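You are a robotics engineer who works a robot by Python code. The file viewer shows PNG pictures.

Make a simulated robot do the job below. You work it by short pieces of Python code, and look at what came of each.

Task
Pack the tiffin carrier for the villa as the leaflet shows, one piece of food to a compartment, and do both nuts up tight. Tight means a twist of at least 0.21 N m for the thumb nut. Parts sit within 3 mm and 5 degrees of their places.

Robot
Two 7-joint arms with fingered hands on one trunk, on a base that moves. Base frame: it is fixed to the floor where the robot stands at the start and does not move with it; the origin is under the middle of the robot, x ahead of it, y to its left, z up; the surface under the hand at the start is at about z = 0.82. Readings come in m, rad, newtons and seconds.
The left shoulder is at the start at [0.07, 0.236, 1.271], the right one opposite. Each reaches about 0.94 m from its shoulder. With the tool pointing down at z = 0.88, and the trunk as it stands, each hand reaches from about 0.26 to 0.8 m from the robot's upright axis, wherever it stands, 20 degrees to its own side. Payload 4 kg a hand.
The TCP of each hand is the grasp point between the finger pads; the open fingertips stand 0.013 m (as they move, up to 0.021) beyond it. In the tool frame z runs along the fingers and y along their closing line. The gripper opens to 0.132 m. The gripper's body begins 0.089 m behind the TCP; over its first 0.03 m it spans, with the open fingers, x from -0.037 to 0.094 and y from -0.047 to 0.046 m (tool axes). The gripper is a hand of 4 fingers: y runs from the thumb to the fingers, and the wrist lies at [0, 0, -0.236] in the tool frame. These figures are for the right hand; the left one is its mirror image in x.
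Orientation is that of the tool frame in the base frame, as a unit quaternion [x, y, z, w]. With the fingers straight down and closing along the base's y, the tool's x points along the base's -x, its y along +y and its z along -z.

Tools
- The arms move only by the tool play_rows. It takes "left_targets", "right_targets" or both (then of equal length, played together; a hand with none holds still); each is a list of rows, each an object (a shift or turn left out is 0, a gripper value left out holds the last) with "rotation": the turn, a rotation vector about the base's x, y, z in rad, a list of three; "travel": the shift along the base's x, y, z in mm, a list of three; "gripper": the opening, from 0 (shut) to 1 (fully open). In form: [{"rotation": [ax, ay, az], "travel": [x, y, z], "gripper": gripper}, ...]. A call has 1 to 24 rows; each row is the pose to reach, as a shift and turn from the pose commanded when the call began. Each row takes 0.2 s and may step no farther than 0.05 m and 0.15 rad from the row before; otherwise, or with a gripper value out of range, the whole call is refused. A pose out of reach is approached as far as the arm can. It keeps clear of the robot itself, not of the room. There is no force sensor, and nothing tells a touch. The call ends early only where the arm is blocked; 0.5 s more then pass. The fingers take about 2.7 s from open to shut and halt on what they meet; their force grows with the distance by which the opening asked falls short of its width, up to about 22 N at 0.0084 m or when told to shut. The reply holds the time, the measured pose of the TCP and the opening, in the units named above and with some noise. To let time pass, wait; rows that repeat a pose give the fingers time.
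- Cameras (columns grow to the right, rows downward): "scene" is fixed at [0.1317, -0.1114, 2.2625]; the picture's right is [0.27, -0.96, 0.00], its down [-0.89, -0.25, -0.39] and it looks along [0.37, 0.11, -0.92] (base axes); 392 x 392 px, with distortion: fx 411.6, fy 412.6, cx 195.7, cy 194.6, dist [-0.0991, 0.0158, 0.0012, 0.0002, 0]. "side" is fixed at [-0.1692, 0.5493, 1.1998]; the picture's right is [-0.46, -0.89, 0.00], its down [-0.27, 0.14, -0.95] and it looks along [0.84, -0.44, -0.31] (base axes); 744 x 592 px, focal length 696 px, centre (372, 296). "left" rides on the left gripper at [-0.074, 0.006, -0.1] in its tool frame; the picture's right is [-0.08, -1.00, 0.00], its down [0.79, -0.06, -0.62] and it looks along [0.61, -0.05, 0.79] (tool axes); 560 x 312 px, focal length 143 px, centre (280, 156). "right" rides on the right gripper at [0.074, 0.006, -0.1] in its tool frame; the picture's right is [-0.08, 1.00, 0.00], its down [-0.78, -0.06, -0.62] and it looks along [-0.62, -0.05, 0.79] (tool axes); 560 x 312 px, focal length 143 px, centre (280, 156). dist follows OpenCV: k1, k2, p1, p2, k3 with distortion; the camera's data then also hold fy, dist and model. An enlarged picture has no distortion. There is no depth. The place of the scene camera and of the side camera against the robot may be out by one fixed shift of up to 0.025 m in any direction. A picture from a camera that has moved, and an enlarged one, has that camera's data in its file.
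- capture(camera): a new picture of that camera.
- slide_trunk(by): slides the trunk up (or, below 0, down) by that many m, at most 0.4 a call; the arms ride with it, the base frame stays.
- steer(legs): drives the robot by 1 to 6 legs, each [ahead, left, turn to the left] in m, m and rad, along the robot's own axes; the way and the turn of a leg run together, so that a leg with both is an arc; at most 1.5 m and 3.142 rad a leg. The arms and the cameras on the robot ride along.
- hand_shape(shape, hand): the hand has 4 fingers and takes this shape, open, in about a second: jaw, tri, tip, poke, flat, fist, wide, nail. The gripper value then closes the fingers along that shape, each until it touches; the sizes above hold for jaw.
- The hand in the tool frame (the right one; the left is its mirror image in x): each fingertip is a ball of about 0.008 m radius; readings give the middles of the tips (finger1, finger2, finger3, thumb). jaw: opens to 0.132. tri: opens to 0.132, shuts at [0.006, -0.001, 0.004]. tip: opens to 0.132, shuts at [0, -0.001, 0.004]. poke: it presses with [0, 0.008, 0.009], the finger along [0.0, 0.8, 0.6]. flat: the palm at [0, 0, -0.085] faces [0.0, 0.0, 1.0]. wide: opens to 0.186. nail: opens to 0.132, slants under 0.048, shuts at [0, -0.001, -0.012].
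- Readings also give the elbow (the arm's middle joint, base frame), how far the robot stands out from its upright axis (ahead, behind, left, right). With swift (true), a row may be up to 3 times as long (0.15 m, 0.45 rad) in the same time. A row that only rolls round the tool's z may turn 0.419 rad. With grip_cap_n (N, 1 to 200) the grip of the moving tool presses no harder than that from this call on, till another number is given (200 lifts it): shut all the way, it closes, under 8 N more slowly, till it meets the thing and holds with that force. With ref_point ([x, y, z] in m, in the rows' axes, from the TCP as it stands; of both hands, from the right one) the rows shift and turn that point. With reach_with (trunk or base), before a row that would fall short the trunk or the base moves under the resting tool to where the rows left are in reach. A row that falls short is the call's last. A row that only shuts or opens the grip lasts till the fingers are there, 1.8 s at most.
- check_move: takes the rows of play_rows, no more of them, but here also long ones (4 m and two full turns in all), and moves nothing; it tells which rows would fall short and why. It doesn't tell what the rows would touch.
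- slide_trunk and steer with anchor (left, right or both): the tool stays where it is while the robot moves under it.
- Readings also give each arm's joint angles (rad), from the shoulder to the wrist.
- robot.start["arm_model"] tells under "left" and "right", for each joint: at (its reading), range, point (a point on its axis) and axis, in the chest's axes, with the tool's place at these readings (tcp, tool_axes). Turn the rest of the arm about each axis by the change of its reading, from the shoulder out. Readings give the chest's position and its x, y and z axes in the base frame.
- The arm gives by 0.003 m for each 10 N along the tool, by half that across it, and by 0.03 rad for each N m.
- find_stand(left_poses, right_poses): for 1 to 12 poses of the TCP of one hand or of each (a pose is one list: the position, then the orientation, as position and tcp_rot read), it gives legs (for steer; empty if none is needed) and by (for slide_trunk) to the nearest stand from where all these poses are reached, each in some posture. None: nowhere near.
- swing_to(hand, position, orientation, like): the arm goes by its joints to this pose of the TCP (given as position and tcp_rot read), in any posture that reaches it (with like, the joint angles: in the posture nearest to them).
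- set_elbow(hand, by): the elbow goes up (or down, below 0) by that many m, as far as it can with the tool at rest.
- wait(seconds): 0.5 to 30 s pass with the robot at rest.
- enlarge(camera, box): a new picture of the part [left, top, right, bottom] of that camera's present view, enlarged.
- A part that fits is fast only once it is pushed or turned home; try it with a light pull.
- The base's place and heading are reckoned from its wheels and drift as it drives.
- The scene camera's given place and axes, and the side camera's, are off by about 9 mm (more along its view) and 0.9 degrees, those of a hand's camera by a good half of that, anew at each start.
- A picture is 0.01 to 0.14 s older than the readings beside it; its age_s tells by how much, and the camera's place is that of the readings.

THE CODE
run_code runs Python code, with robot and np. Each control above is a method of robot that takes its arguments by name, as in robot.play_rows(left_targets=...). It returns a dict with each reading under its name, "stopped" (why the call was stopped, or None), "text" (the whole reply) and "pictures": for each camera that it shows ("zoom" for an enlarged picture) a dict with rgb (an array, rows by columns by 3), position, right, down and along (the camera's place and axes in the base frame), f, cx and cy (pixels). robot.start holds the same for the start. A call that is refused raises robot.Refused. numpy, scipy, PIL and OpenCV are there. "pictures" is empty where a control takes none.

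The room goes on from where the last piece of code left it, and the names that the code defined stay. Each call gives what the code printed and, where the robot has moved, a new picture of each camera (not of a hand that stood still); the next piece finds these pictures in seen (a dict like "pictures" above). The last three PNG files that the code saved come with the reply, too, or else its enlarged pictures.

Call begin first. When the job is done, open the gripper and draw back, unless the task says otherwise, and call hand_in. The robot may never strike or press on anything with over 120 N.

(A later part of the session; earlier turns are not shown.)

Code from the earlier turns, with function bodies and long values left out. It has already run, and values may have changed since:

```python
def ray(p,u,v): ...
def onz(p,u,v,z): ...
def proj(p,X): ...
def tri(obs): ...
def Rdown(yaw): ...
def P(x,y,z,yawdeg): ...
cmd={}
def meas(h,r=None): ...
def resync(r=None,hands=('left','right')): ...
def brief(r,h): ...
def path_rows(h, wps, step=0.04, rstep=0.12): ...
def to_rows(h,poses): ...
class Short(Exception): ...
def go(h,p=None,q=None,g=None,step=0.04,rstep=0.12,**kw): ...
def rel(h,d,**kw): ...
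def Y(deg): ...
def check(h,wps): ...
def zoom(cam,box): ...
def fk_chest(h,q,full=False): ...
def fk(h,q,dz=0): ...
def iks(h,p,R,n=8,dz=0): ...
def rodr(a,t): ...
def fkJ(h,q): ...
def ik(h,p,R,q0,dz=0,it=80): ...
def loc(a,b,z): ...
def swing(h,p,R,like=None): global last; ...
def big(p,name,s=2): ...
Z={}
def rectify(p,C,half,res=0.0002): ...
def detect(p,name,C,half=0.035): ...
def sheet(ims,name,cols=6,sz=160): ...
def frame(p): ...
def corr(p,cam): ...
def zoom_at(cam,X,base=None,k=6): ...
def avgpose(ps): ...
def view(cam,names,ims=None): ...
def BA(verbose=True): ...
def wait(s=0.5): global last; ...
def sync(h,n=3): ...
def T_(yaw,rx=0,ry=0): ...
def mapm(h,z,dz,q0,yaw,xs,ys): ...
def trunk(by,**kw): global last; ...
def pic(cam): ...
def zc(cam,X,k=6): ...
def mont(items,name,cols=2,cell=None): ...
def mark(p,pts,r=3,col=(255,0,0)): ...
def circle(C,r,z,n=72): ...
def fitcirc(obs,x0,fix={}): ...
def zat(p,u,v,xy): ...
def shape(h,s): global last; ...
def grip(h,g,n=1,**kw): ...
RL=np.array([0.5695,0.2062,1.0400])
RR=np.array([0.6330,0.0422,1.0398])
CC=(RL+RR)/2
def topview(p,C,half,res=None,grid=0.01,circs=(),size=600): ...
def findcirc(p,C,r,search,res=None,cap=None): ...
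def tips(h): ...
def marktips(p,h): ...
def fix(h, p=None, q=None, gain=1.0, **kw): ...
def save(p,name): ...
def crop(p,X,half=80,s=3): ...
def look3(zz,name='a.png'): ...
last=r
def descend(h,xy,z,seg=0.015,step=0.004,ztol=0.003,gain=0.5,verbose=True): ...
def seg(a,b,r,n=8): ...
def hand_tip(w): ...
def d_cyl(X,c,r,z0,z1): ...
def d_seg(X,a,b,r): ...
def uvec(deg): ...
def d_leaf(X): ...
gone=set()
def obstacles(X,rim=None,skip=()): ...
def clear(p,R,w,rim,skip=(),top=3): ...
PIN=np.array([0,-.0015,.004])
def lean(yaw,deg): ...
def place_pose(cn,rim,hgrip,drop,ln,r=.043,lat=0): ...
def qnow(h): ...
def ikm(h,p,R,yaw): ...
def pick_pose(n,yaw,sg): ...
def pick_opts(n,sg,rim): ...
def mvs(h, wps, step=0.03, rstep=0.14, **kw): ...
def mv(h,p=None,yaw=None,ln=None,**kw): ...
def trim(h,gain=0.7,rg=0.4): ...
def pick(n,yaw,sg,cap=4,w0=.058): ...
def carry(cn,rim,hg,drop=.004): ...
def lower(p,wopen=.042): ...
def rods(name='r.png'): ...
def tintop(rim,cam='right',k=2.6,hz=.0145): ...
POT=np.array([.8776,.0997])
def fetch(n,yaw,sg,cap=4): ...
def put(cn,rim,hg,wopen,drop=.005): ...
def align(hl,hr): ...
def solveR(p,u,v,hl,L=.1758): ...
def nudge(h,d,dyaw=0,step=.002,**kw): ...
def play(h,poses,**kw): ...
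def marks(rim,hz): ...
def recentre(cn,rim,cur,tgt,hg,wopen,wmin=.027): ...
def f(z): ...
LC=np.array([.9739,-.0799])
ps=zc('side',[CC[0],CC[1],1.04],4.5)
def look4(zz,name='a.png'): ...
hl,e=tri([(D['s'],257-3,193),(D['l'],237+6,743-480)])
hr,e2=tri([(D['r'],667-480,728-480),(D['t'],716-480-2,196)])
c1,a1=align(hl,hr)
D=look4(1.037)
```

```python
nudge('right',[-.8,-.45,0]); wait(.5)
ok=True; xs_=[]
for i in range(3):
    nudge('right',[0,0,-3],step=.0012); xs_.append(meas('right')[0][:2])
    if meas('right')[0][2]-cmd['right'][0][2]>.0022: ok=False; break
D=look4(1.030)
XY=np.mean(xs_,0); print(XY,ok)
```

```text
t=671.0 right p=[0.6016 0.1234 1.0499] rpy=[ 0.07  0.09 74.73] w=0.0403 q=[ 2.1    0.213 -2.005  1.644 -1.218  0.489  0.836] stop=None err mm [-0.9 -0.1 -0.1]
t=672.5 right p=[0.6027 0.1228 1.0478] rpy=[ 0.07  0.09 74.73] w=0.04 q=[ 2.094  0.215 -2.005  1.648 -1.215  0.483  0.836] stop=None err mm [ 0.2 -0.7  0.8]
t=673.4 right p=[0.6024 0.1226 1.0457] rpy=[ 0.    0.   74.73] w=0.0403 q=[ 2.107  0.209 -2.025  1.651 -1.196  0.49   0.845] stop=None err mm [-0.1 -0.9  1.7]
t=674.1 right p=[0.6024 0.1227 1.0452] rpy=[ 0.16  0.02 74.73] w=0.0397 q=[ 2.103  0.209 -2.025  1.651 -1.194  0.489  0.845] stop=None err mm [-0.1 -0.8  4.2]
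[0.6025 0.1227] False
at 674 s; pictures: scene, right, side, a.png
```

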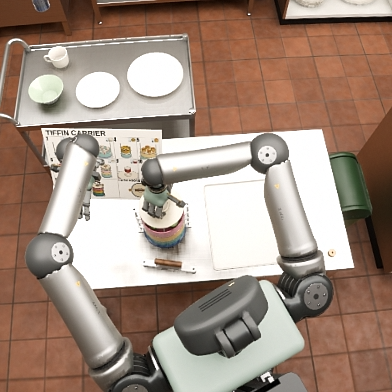

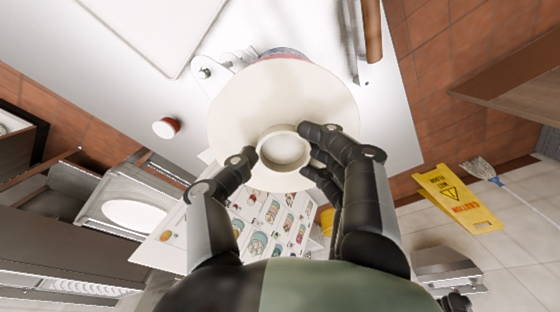

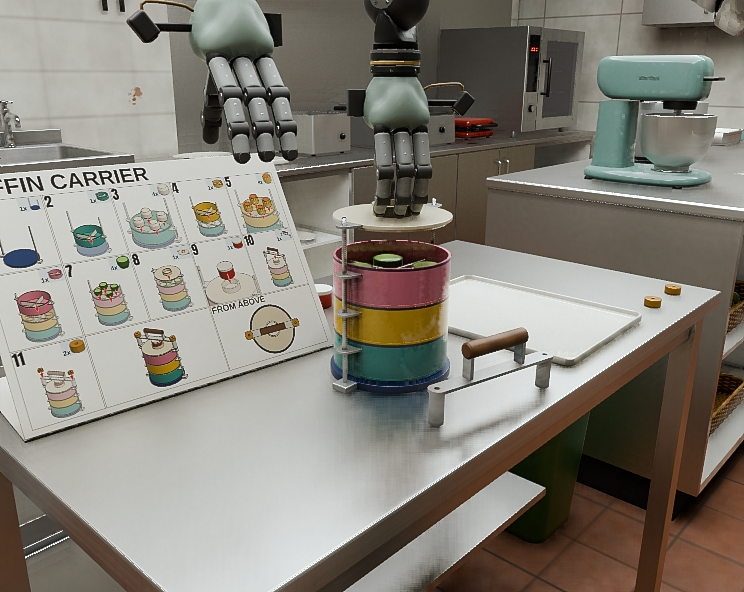

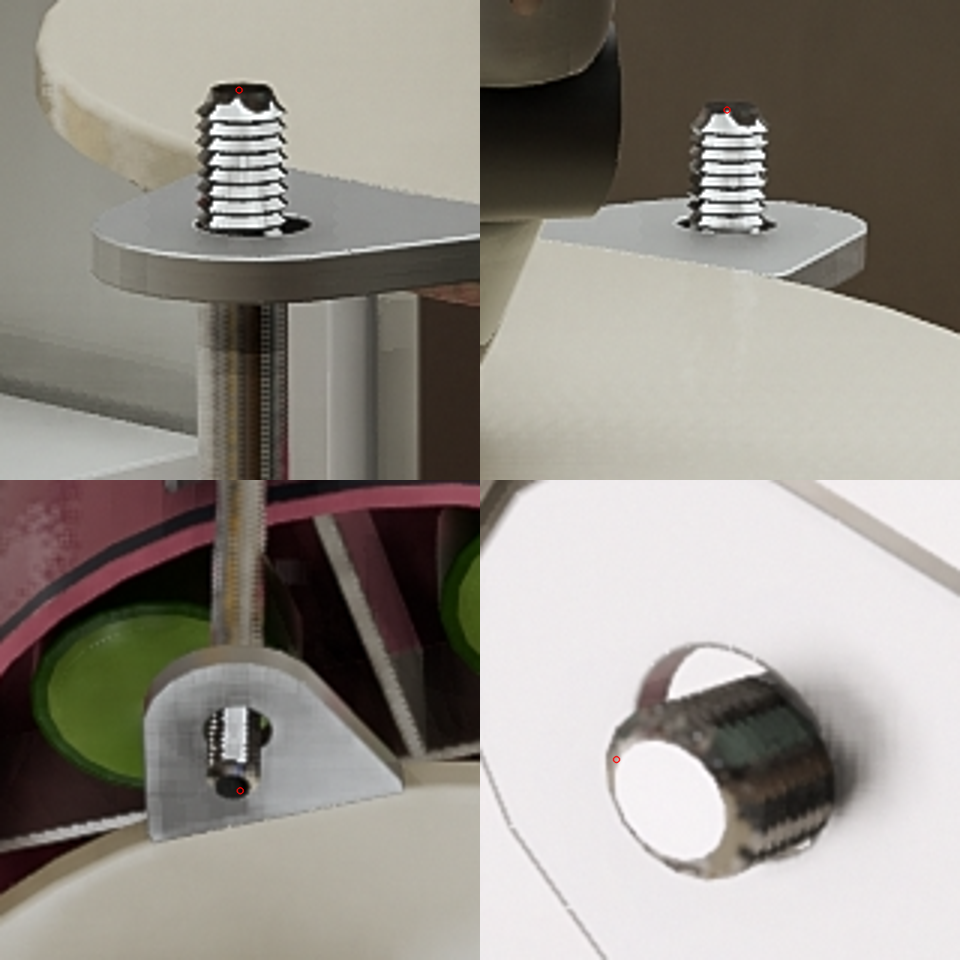

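```python
nudge('right',[0,0,6]); nudge('right',[-.3,.8,0]); wait(.7)
D=look4(1.033)
```

```text
t=675.1 right p=[0.6027 0.1226 1.0467] rpy=[ 0.07  0.09 74.73] w=0.0395 q=[ 2.107  0.209 -2.021  1.651 -1.199  0.492  0.843] stop=None err mm [ 0.2 -0.9 -0.3]
t=675.5 right p=[0.6034 0.124  1.0477] rpy=[ 0.07  0.09 74.73] w=0.0395 q=[ 2.107  0.208 -2.021  1.648 -1.199  0.494  0.843] stop=None err mm [ 1.2 -0.3  0.7]
at 676 s; pictures: scene, side, a.png
```

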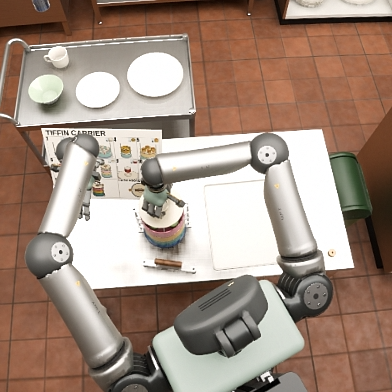

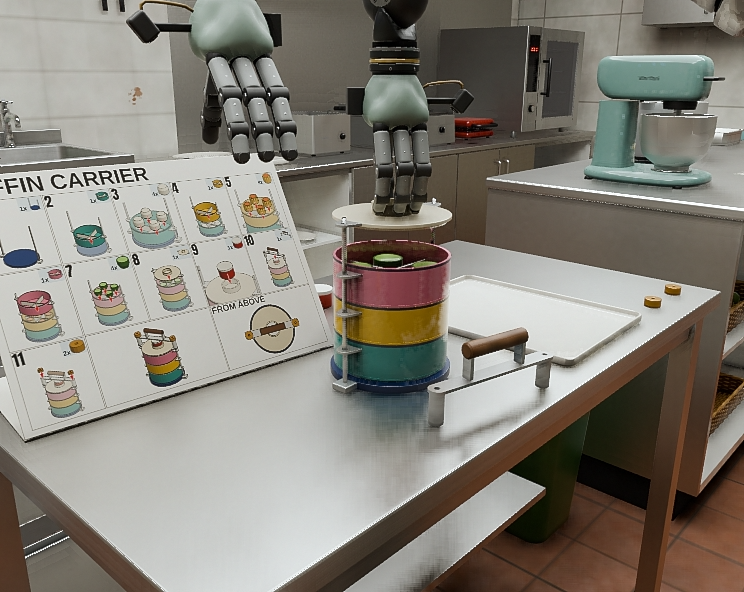

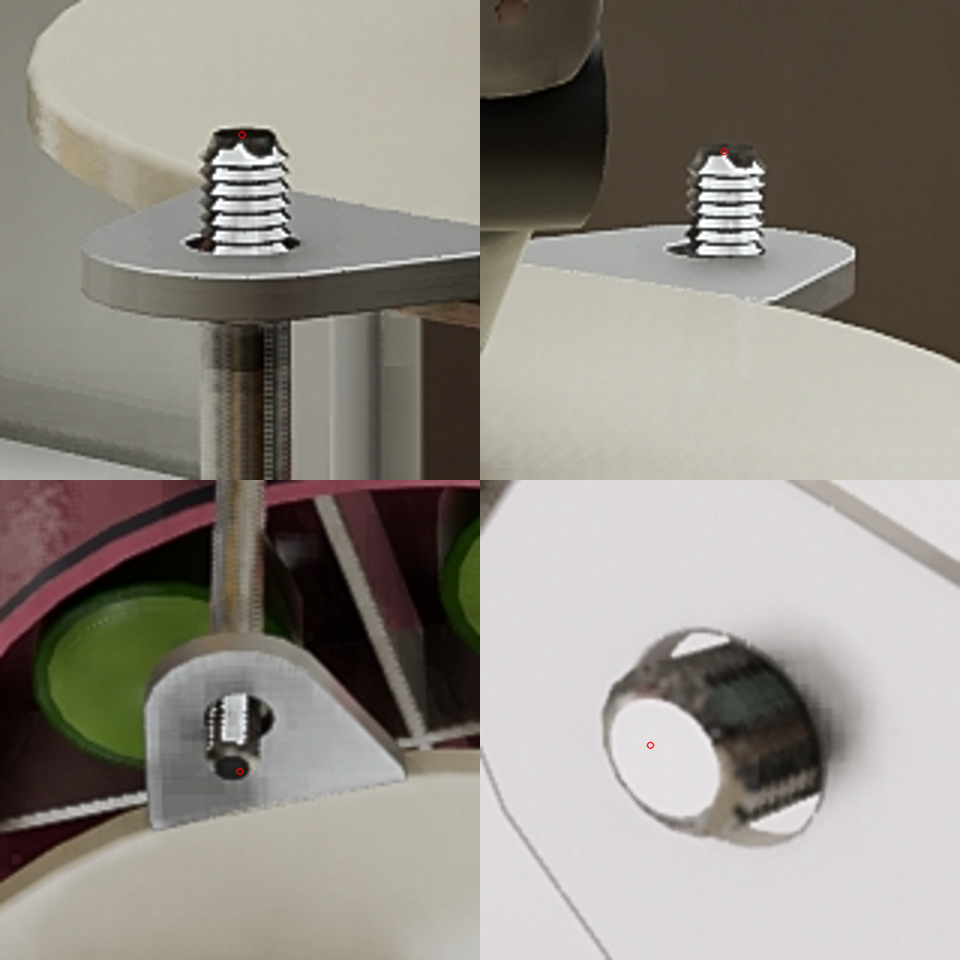

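```python
nudge('right',[-.8,-.15,0],-.15); wait(.7)
D=look4(1.033,'b.png')
ok=True; xs_=[]
for i in range(3):
    nudge('right',[0,0,-2.5],step=.001); xs_.append(meas('right')[0][:2])
    if meas('right')[0][2]-cmd['right'][0][2]>.0022: ok=False; break
D=look4(1.030)
XY=np.mean(xs_,0); print(XY,ok)
```

```text
t=676.8 right p=[0.6007 0.1235 1.0475] rpy=[ 0.07  0.09 74.73] w=0.0395 q=[ 2.107  0.208 -2.019  1.651 -1.199  0.492  0.846] stop=None err mm [-0.7 -0.7  0.5]
t=678.6 right p=[0.6014 0.1253 1.0451] rpy=[ 0.07  0.09 74.73] w=0.0395 q=[ 2.101  0.206 -2.021  1.648 -1.197  0.489  0.846] stop=None err mm [0.  1.1 0.6]
t=679.4 right p=[0.6014 0.1234 1.0416] rpy=[ 0.07  0.09 74.73] w=0.0395 q=[ 2.098  0.208 -2.021  1.651 -1.196  0.483  0.846] stop=None err mm [ 0.  -0.8 -0.4]
t=680.2 right p=[0.6013 0.1248 1.04  ] rpy=[ 0.07  0.09 74.73] w=0.0395 q=[ 2.093  0.206 -2.021  1.653 -1.192  0.478  0.852] stop=None err mm [-0.1  0.6  0.5]
[0.6014 0.1245] True
at 680 s; pictures: scene, right, side, b.png, a.png
```

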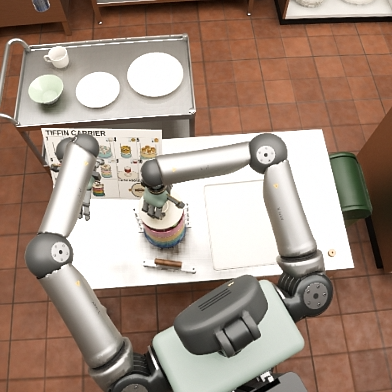

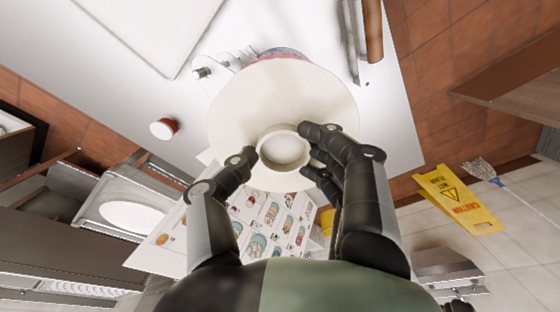

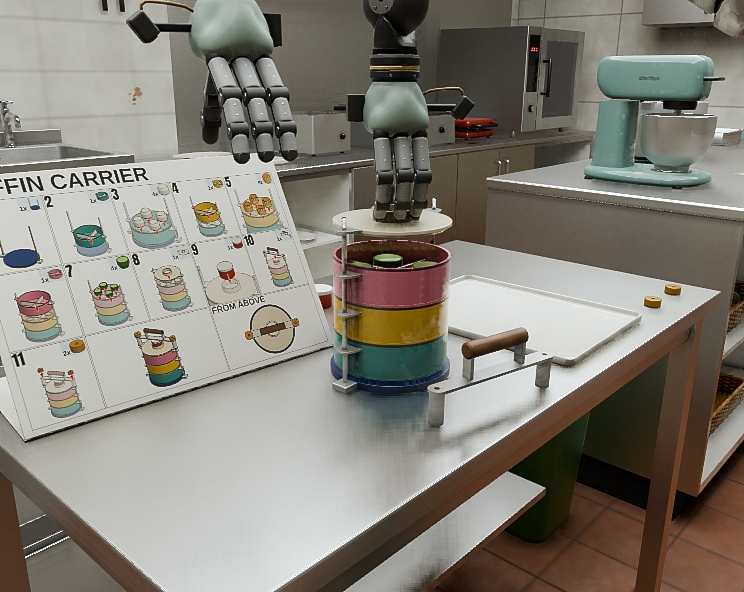

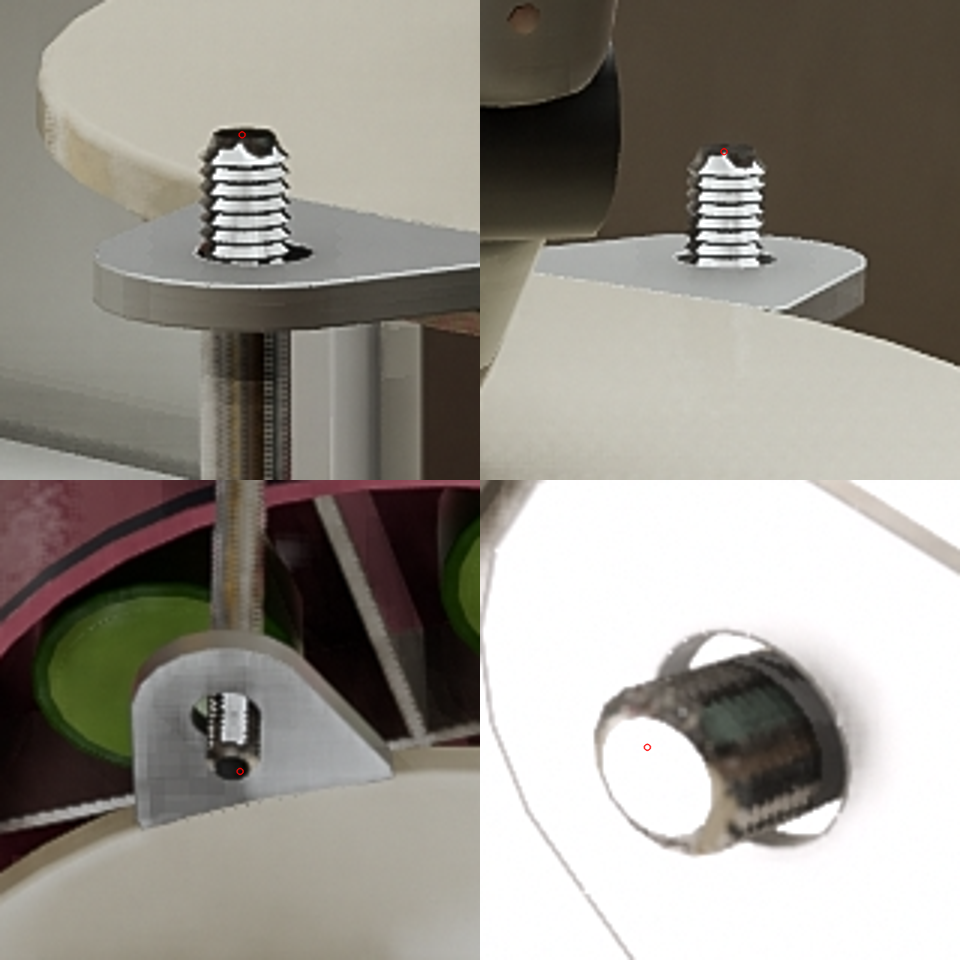

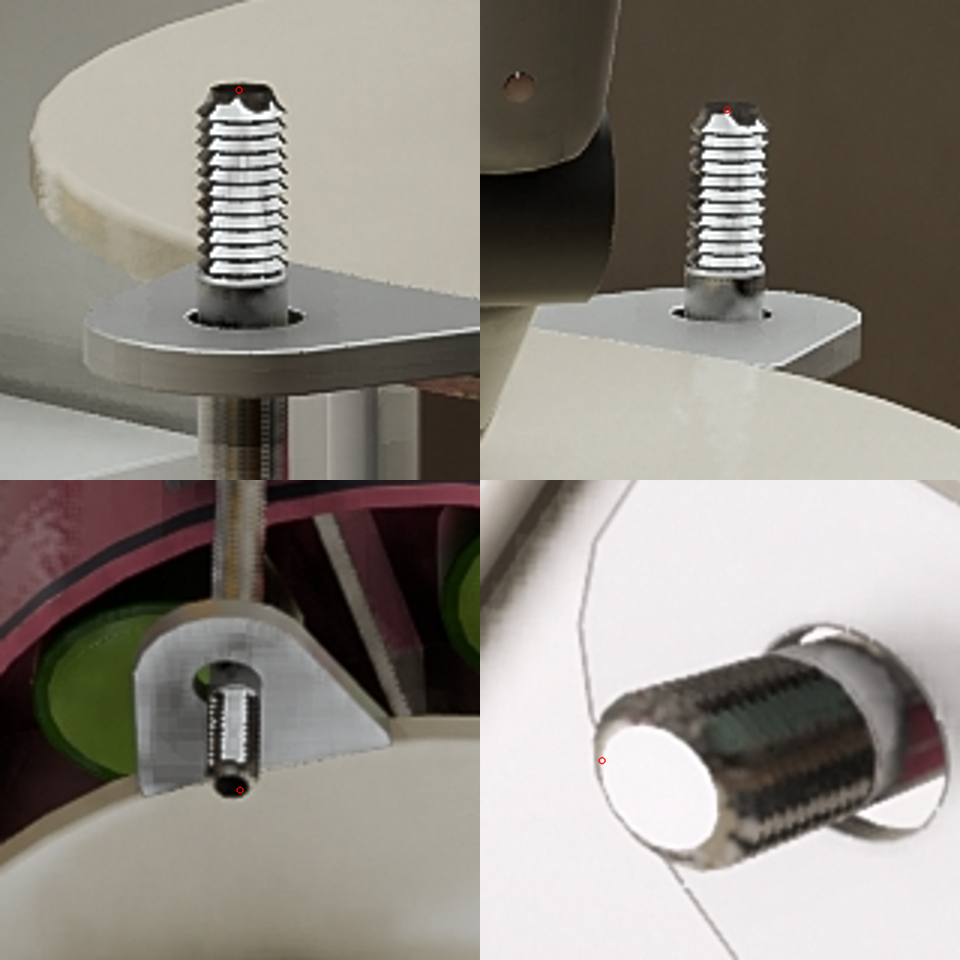

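```python
XY=(.6019,.1242)
ok=descend('right',XY,1.008,seg=.011,gain=.25)
ok=ok and descend('right',XY,0.994,seg=0.003,step=0.0015,ztol=0.002,gain=.15)
a=zc('side',[CC[0],CC[1],.98],4.5)
nudge('right',[0,0,2])
grip('right',.07/.132,2); print(last['right_grip_width'])
mv('right',[CC[0],CC[1],1.09],step=.02)
b=zc('side',[CC[0],CC[1],.98],4.5)
mont([a,mark(b,circle(CC,.075,.9845),1.2)],'a.png')
```

```text
[0.5997 0.1235 1.0286] zerr 0.1 w 0.0395
[0.6005 0.1241 1.0189] zerr 1.4 w 0.0395
[0.6006 0.1249 1.0082] zerr 0.2 w 0.0395
[0.6    0.1236 1.0047] zerr -0.3 w 0.0395
[0.6007 0.1241 1.0023] zerr 0.3 w 0.0395
[0.6003 0.1244 1.0004] zerr 1.4 w 0.0395
[0.6021 0.1244 0.9994] zerr 3.4 w 0.0394
blocked
t=687.4 right p=[0.6022 0.1244 0.9997] rpy=[ 0.16  0.02 74.73] w=0.0394 q=[ 2.018  0.204 -2.044  1.655 -1.157  0.4    0.86 ] stop=None err mm [-1.1  0.2  1.7]
0.0701
t=690.9 right p=[0.6003 0.1231 1.0916] rpy=[ 0.07  0.09 74.73] w=0.0698 q=[ 2.173  0.206 -1.986  1.623 -1.26   0.571  0.812] stop=None err mm [-1.  -1.1  1.6]
at 691 s; pictures: scene, right, side, a.png
```

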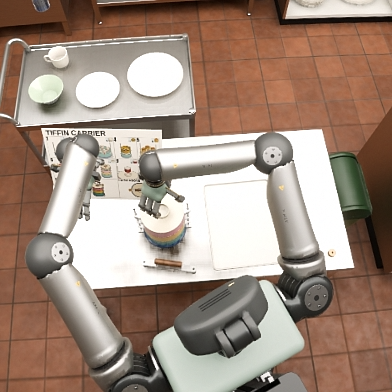

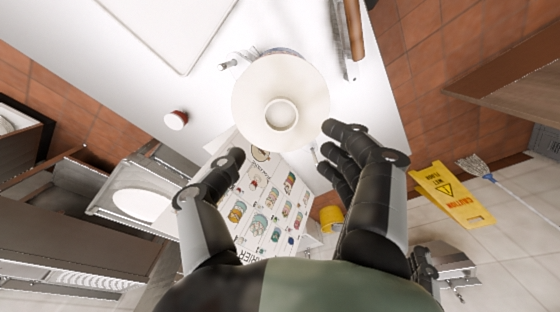

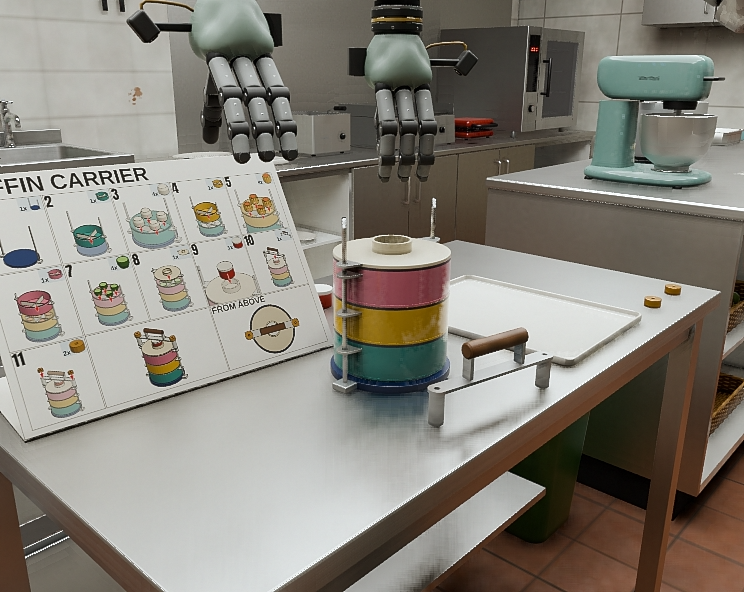

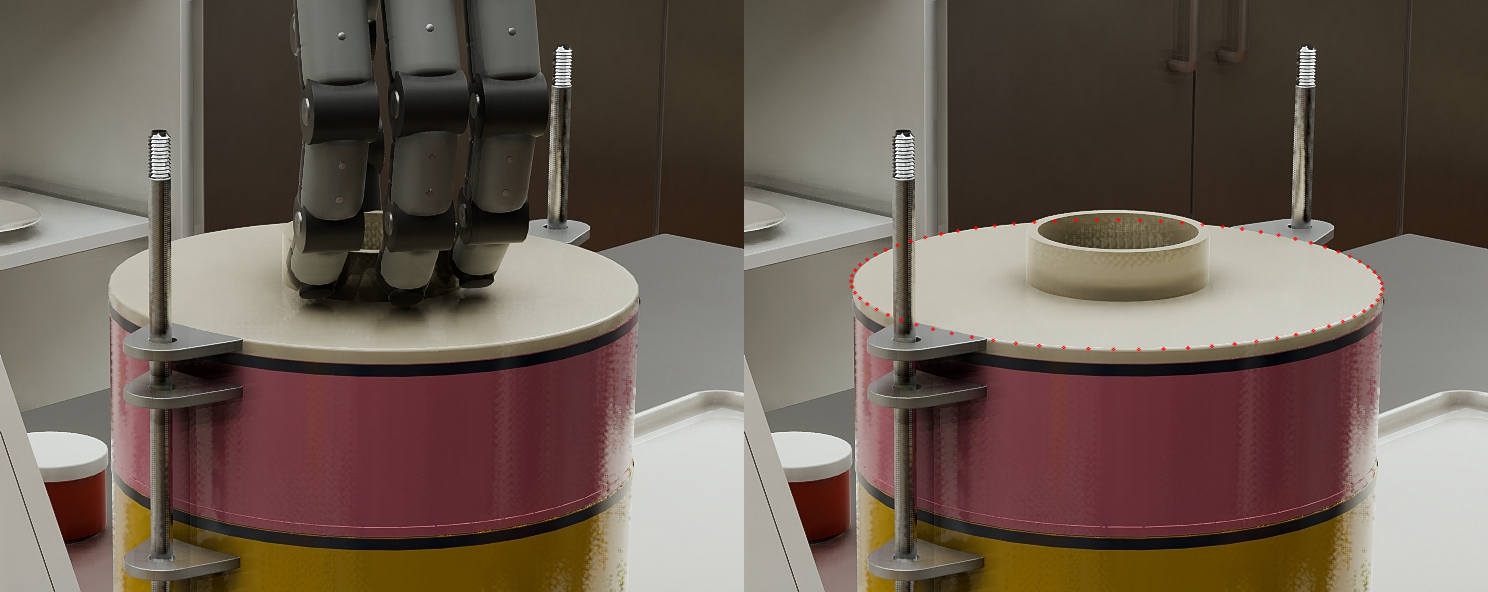

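```python
mv('left',[.40,.44,1.17],90)
for dz in(0,-.05,-.1):
    print(dz,[ (lambda o:(round(o[2],2),round(o[1],3)))(ik('right',p,Y(100),np.array([1.6,.3,-2.2,.8,-1.1,.6,0]),dz)) for p in([*POT,.85],[*POT,.95],[.80,.0,1.09],[CC[0],CC[1],1.09])])
mv('right',[.76,-.02,1.09],100)
shape('right','tip'); grip('right',.062/.132)
trunk(-0.05)
mv('right',[.84,.06,.96],100)
mv('right',[POT[0],POT[1],.93],100)
p=zc('right',[*POT,.852],4); Z['pot_r']=p
a=crop(Z['pot_sc'],[*POT,.85],100,3); b=crop(Z['pot_s'],[*POT,.84],150,2)
X,e=tri([(a,305,263),(b,886-600,203)]); print(X,e)
save(topview(p,X,.04,size=480,circs=[(X,.0215)]),'a.png')
```

```text
t=692.8 left p=[0.3996 0.4424 1.1703] rpy=[-0.08  0.57 90.  ] w=0.1703 q=[ 2.416  0.504 -2.477  1.344 -1.363  0.789 -1.723] stop=None err mm [-0.4  2.4  0.3]
0 [(np.float64(0.0), np.float64(0.002)), (np.float64(0.1), np.float64(0.0)), (np.float64(0.22), np.float64(0.0)), (np.float64(0.4), np.float64(0.0))]
-0.05 [(np.float64(0.08), np.float64(0.0)), (np.float64(0.04), np.float64(0.0)), (np.float64(0.18), np.float64(0.0)), (np.float64(0.39), np.float64(0.0))]
-0.1 [(np.float64(0.1), np.float64(0.0)), (np.float64(0.0), np.float64(0.028)), (np.float64(0.13), np.float64(0.0)), (np.float64(0.36), np.float64(0.0))]
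t=694.9 right p=[ 0.7596 -0.0216  1.0907] rpy=[  0.32  -0.03 100.14] w=0.0697 q=[ 2.321  0.593 -2.286  1.712 -1.241  0.56  -0.021] stop=None err mm [-0.4 -1.6  0.7]
chest [0.1835, -0.2008, 1.2149] None
t=701.2 right p=[0.8405 0.061  0.9591] rpy=[ -0.23   0.1  100.23] w=0.062 q=[ 1.995  0.347 -2.307  1.145 -1.19   0.59  -0.246] stop=None err mm [ 0.5  1.  -0.9]
t=702.9 right p=[0.8784 0.1    0.9288] rpy=[ -0.32   0.03 100.23] w=0.062 q=[ 1.829  0.129 -2.471  0.696 -1.143  0.808 -0.379] stop=None err mm [ 0.8  0.3 -1.2]
[0.8848 0.0998 0.8529] [np.float64(0.001225176509522481), np.float64(0.0012251765095226425)]
at 703 s; pictures: scene, right, left, side, a.png
```

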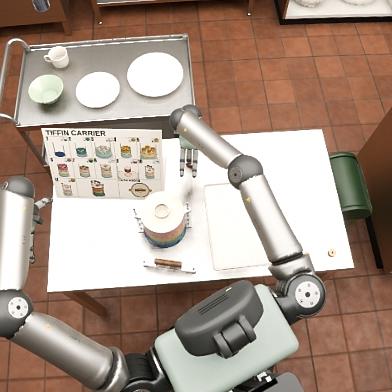

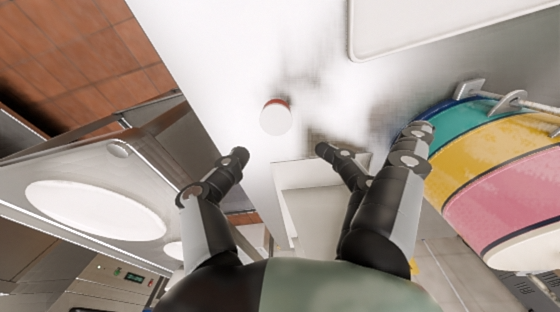

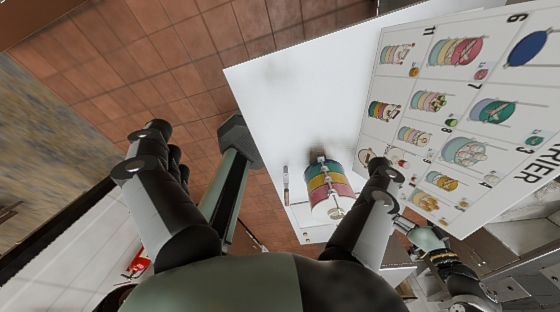

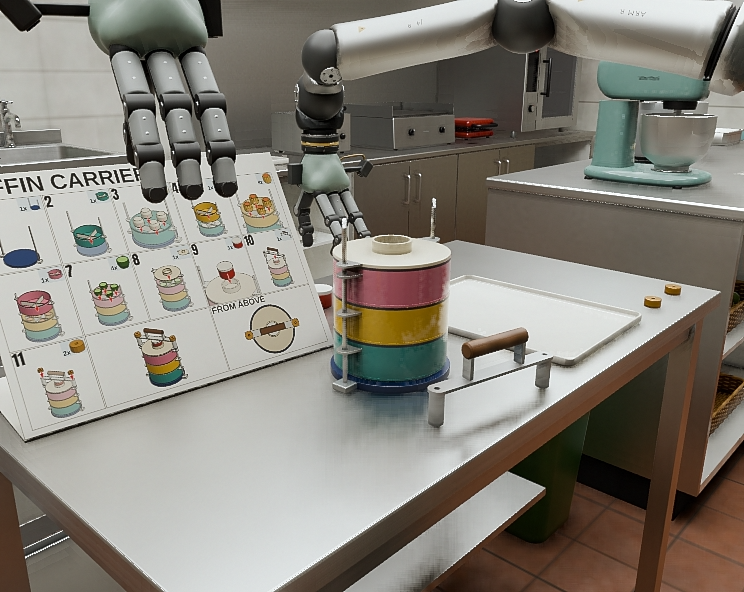

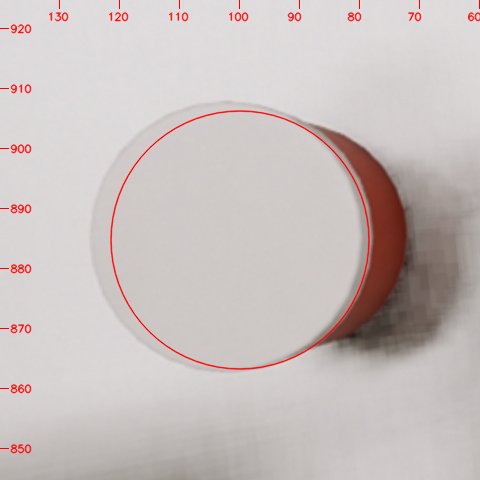

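```python
POT=np.array([.8853,.1022]); gone.add('pot')
for yw,ln in((100,0),(85,8),(85,-8),(85,12)):
    R=lean(yw,ln); p=np.r_[POT,.8475]-R.apply(PIN)
    print(yw,ln,R.apply([0,0,-1]),clear(p,R,.062,.9845),ik('right',p,R,qnow('right')),check('right',[(p+[0,0,.04],R),(p,R)]).split('\n')[0])
```

```text
100 0 [0. 0. 1.] [(13.5, 'table'), (41.3, 'leaf'), (95.4, 'wall')] (array([ 1.6245,  0.0501, -2.5625,  0.4629, -1.0349,  0.8796, -0.3702]), np.float64(1.815411979224946e-13), np.float64(0.0030898223084929732)) every row is in reach
85 8 [0.0121 0.1386 0.9903] [(13.5, 'table'), (24.3, 'leaf'), (98.6, 'wall')] (array([ 1.7165,  0.0662, -2.5656,  0.696 , -0.9963,  0.8654,  0.0472]), np.float64(0.4916952623806628), np.float64(0.0)) right hand would fall short: row 1, 2 (row 1: joint 3 at its end (1 is at the shoulder); short by 0.03 m and 0.227 rad; another posture of the arm reaches the last pose; with reach_with the robot looks for a place from which the rows are in reach)
85 -8 [-0.0121 -0.1386  0.9903] [(13.5, 'table'), (34.3, 'leaf'), (99.1, 'wall')] (array([ 1.6574,  0.2967, -2.1481,  0.7519, -1.0802,  0.4823, -0.1708]), np.float64(2.3055512673781016e-15), np.float64(0.3859126540716289)) every row is in reach
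85 12 [0.0181 0.2071 0.9781] [(9.0, 'leaf'), (13.5, 'table'), (98.5, 'wall')] (array([ 1.7148,  0.0393, -2.5656,  0.696 , -1.0498,  0.8984,  0.0393]), np.float64(0.7418757780543579), np.float64(0.0)) right hand would fall short: row 1, 2 (row 1: joint 3 at its end (1 is at the shoulder); short by 0.033 m and 0.279 rad; another posture of the arm reaches the last pose; with reach_with the robot looks for a place from which the rows are in reach)
at 703 s; pictures: scene, side
```

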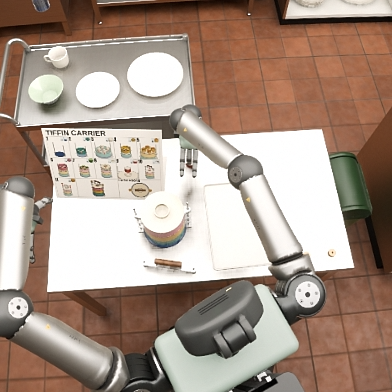

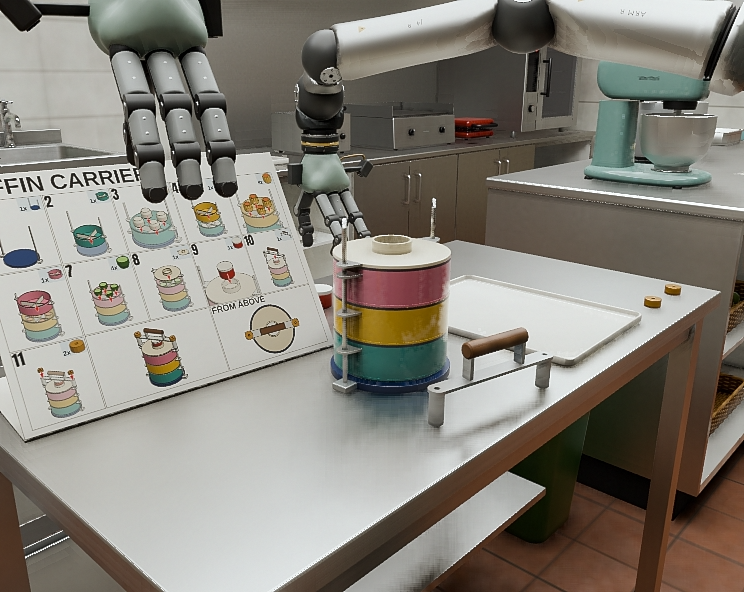

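```python
R=lean(92,-8); p=np.r_[POT,.8478]-R.apply(PIN)
mv('right',p+[0,0,.05],92,-8,verbose=False)
trim('right'); mv('right',p+[0,0,.02],step=.012,verbose=False)
trim('right',.6); mv('right',p,step=.007)
a=zc('right',[*POT,.85],3)
grip('right',.2,4,grip_cap_n=6); print(last['right_grip_width'],last['right_fingertips'])
rel('right',[0,0,.03],step=.007); print(last['right_grip_width'])
b=zc('right',[*POT,.88],3); mont([a,b],'a.png')
save(zc('side',[*POT,.87]),'b.png')
```

```text
t=706.4 right p=[0.8845 0.1023 0.8525] rpy=[ 0.04 -8.11 91.79] w=0.062 q=[ 1.681  0.305 -2.201  0.791 -1.035  0.525 -0.246] stop=None err mm [0.7 0.7 0.7]
0.0404 [[0.0223, 0.0877, -0.0006], [0.0, 0.027, 0.0052], [-0.0233, 0.0817, 0.0019], [-0.0001, -0.031, 0.0039]]
t=709.8 right p=[0.8838 0.1021 0.8814] rpy=[ 0.03 -8.27 91.87] w=0.0404 q=[ 1.735  0.316 -2.194  0.819 -1.079  0.538 -0.251] stop=None err mm [-0.   0.5 -0.4]
0.0404
at 710 s; pictures: scene, right, side, a.png, b.png
```

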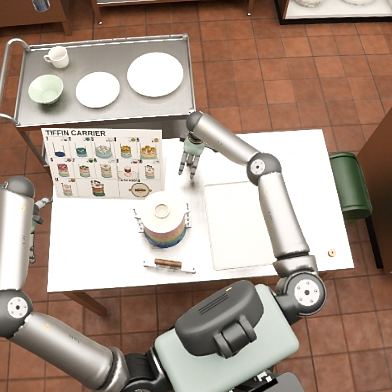

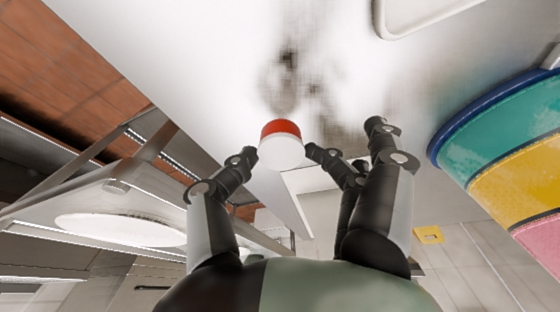

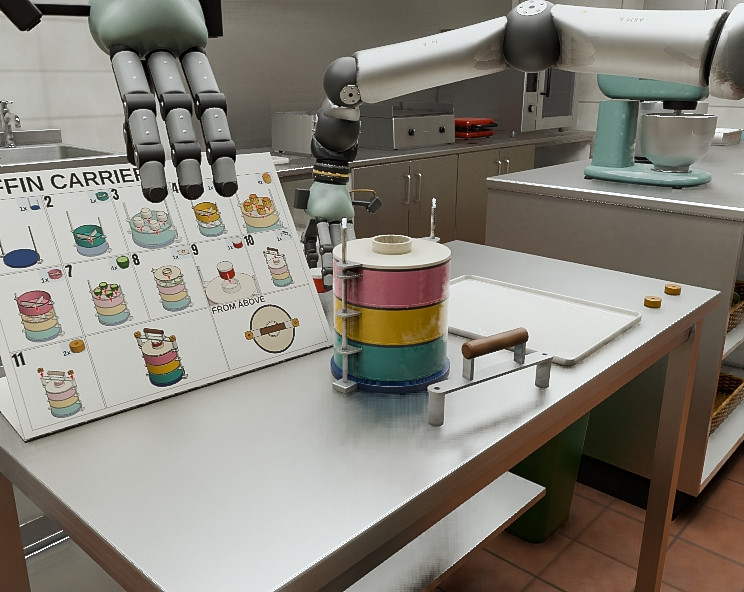

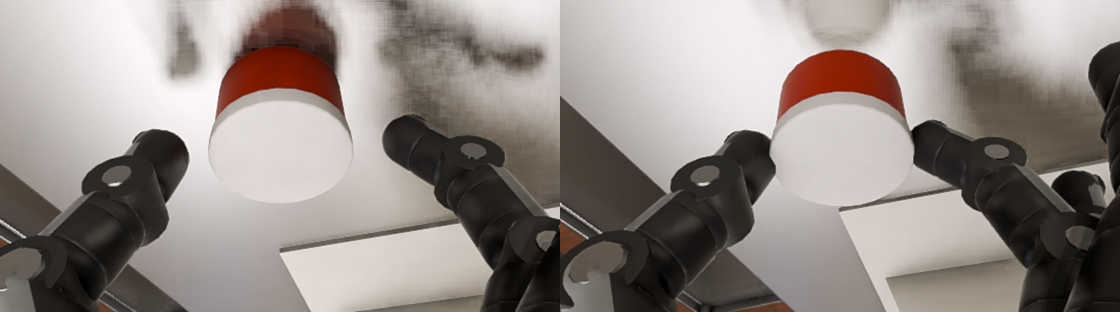

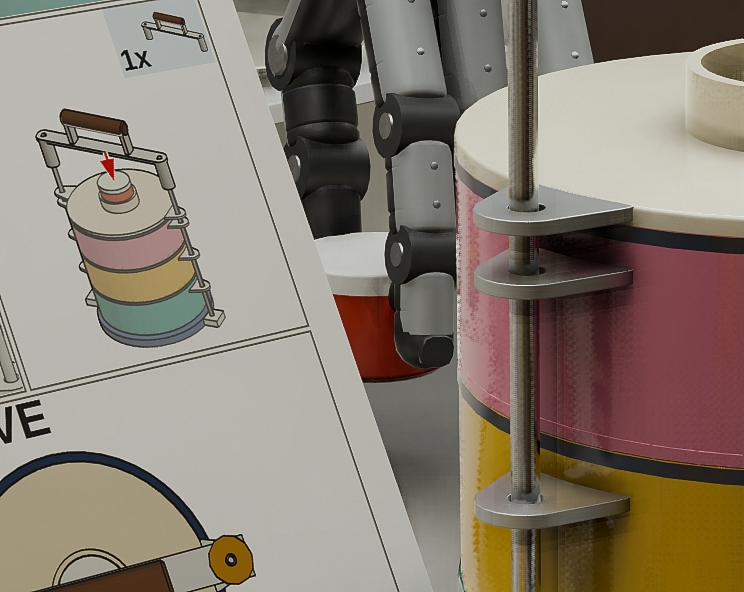

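```python
R=lean(111.2,-8); pf=np.r_[CC[:2],.9845+.0278]-R.apply(PIN)
mvs('right',[([.87,.08,.95],None,None),([.82,.05,1.09],100,None),(np.r_[pf[:2],1.09],111.2,None)],step=.025,rstep=.1)
mv('left',[.565,.33,1.10],90)
trim('right'); mv('right',pf+[0,0,.035],step=.012,verbose=False)
trim('right',.5); mv('right',pf+[0,0,.020],step=.005); wait(.5)
print(last['right_fingertips'])
def lookpot(name='a.png'):
    C=np.r_[CC[:2],1.005]
    d={'s':crop(zc('side',C),C,160,2),'l':crop(zc('left',C,6),C,106,3),'r':zc('right',C,2.6)}
    mont([d['s'],d['l']],name,2); save(d['r'],'b.png'); return d
D=lookpot()
```

```text
t=714.3 right p=[0.6003 0.123  1.0895] rpy=[ -0.17  -7.89 111.33] w=0.0404 q=[ 2.246  0.333 -1.93   1.702 -1.206  0.583  0.199] stop=None err mm [ 0.2 -0.1 -0.5]
t=716.3 left p=[0.5655 0.3285 1.0986] rpy=[-0.24 -0.08 90.08] w=0.1703 q=[ 2.225  0.127 -2.295  1.11  -1.333  0.841 -1.461] stop=None err mm [ 0.5 -1.5 -1.4]
t=719.2 right p=[0.6005 0.1244 1.0369] rpy=[ -0.27  -7.96 111.43] w=0.0404 q=[ 2.162  0.337 -1.965  1.747 -1.138  0.478  0.234] stop=None err mm [0.4 1.3 0.6]
[[0.0231, 0.0773, 0.0027], [0.0, 0.027, 0.0052], [-0.023, 0.0769, 0.0037], [-0.0001, -0.031, 0.0039]]
at 720 s; pictures: scene, right, left, side, a.png, b.png
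```

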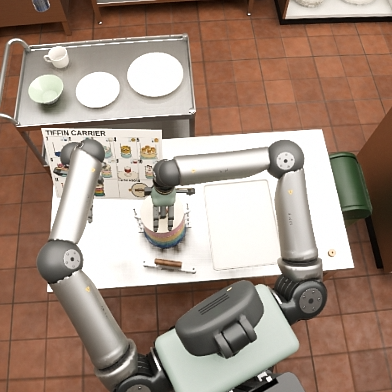

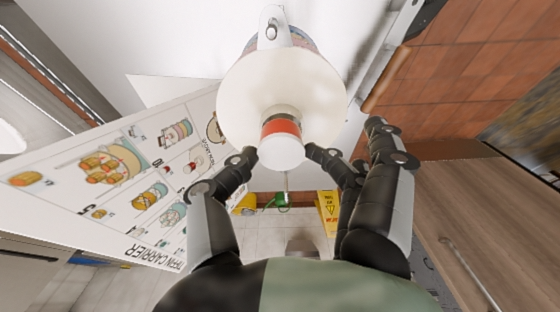

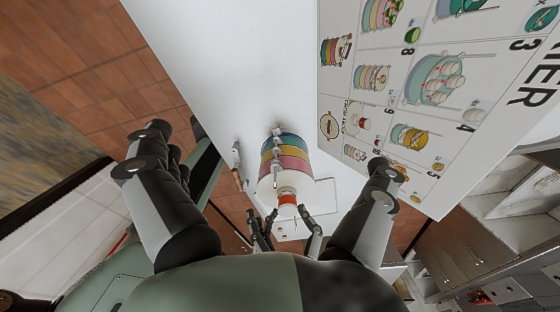

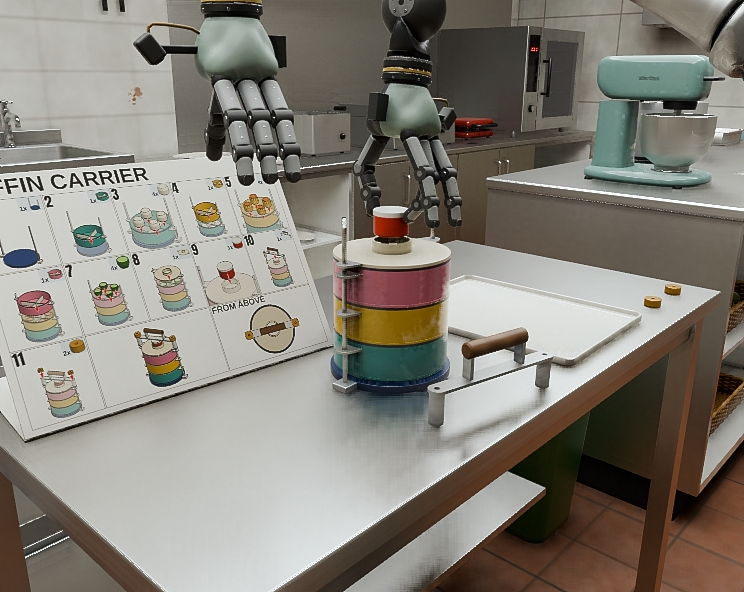

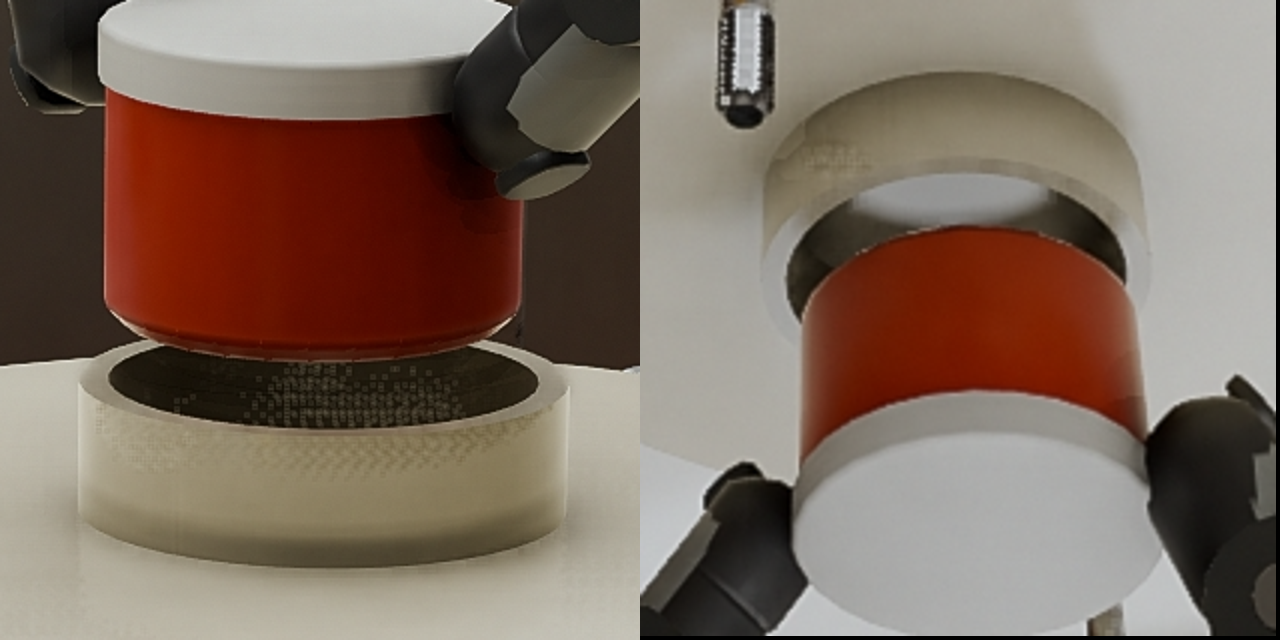

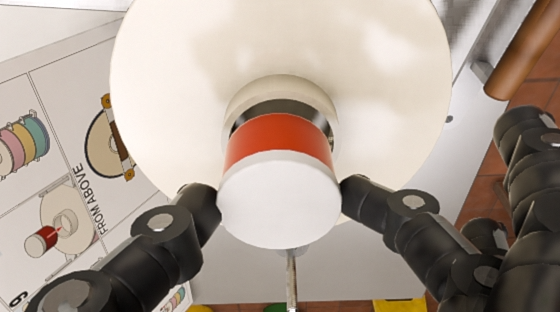

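```python
nudge('right',[-1.1,-.55,-3.5]); wait(.6)
D=lookpot()
```

```text
t=720.6 right p=[0.5992 0.1253 1.0333] rpy=[ -0.27  -7.96 111.43] w=0.0404 q=[ 2.155  0.337 -1.963  1.754 -1.136  0.468  0.241] stop=None err mm [0.2 2.7 0.5]
at 721 s; pictures: scene, right, side, a.png, b.png
```

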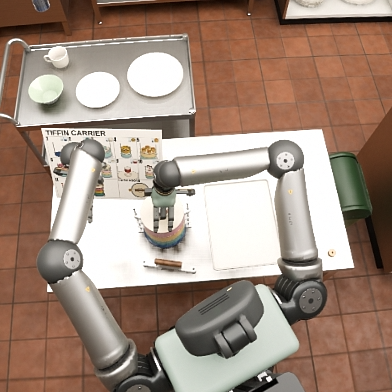

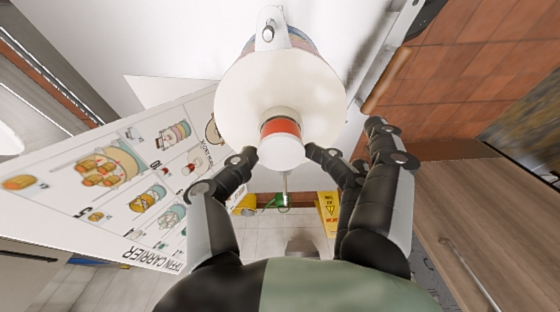

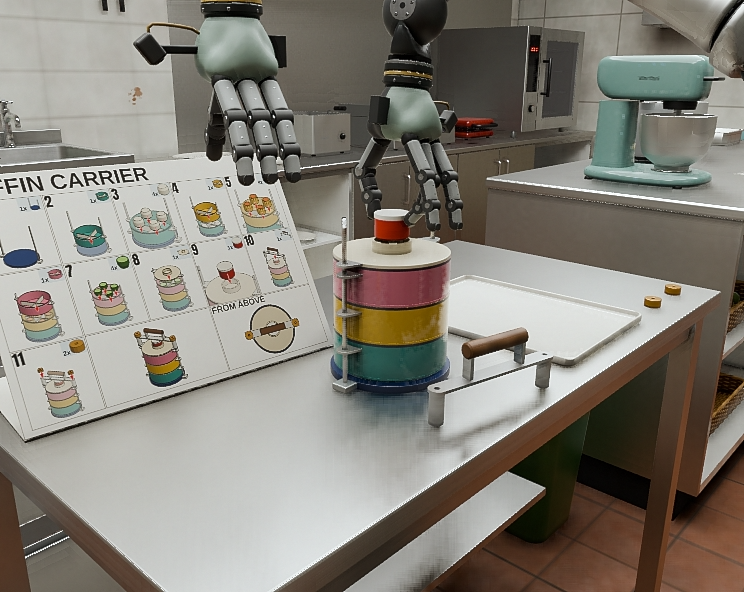

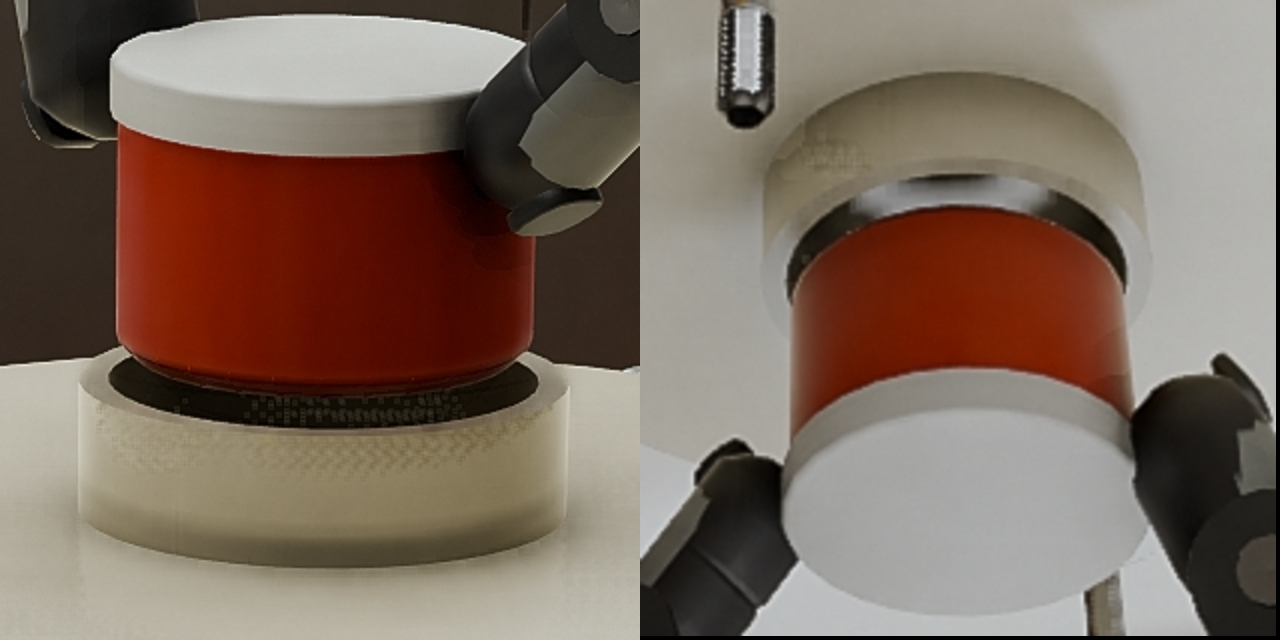

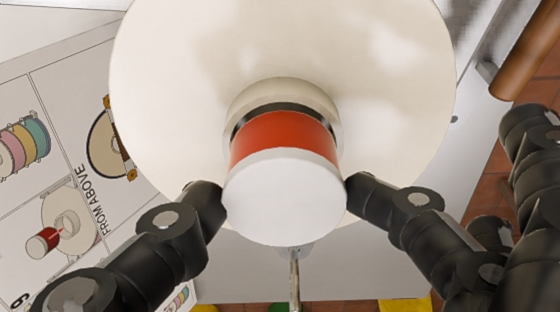

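```python
ok=True
while cmd['right'][0][2]>pf[2]+.0005:
    nudge('right',[0,0,-min(4,(cmd['right'][0][2]-pf[2])*1000)],step=.0012)
    if meas('right')[0][2]-cmd['right'][0][2]>.0022: ok=False; break
print(ok); D=lookpot()
```

```text
t=722.5 right p=[0.5983 0.1233 1.0282] rpy=[ -0.27  -7.96 111.43] w=0.0404 q=[ 2.149  0.339 -1.965  1.758 -1.131  0.459  0.243] stop=None err mm [-0.7  0.7 -0.6]
t=723.6 right p=[0.6002 0.1223 1.0243] rpy=[ -0.27  -7.96 111.43] w=0.0404 q=[ 2.142  0.34  -1.967  1.759 -1.127  0.452  0.244] stop=None err mm [ 1.2 -0.3 -0.5]
t=724.6 right p=[0.601  0.1244 1.0206] rpy=[ -0.27  -7.96 111.43] w=0.0404 q=[ 2.135  0.339 -1.97   1.759 -1.124  0.443  0.243] stop=None err mm [ 2.   1.8 -0.2]
t=725.7 right p=[0.5996 0.1235 1.0179] rpy=[ -0.27  -7.96 111.43] w=0.0404 q=[ 2.128  0.339 -1.972  1.763 -1.121  0.435  0.246] stop=None err mm [0.6 0.9 1.1]
True
at 726 s; pictures: scene, right, side, a.png, b.png
```

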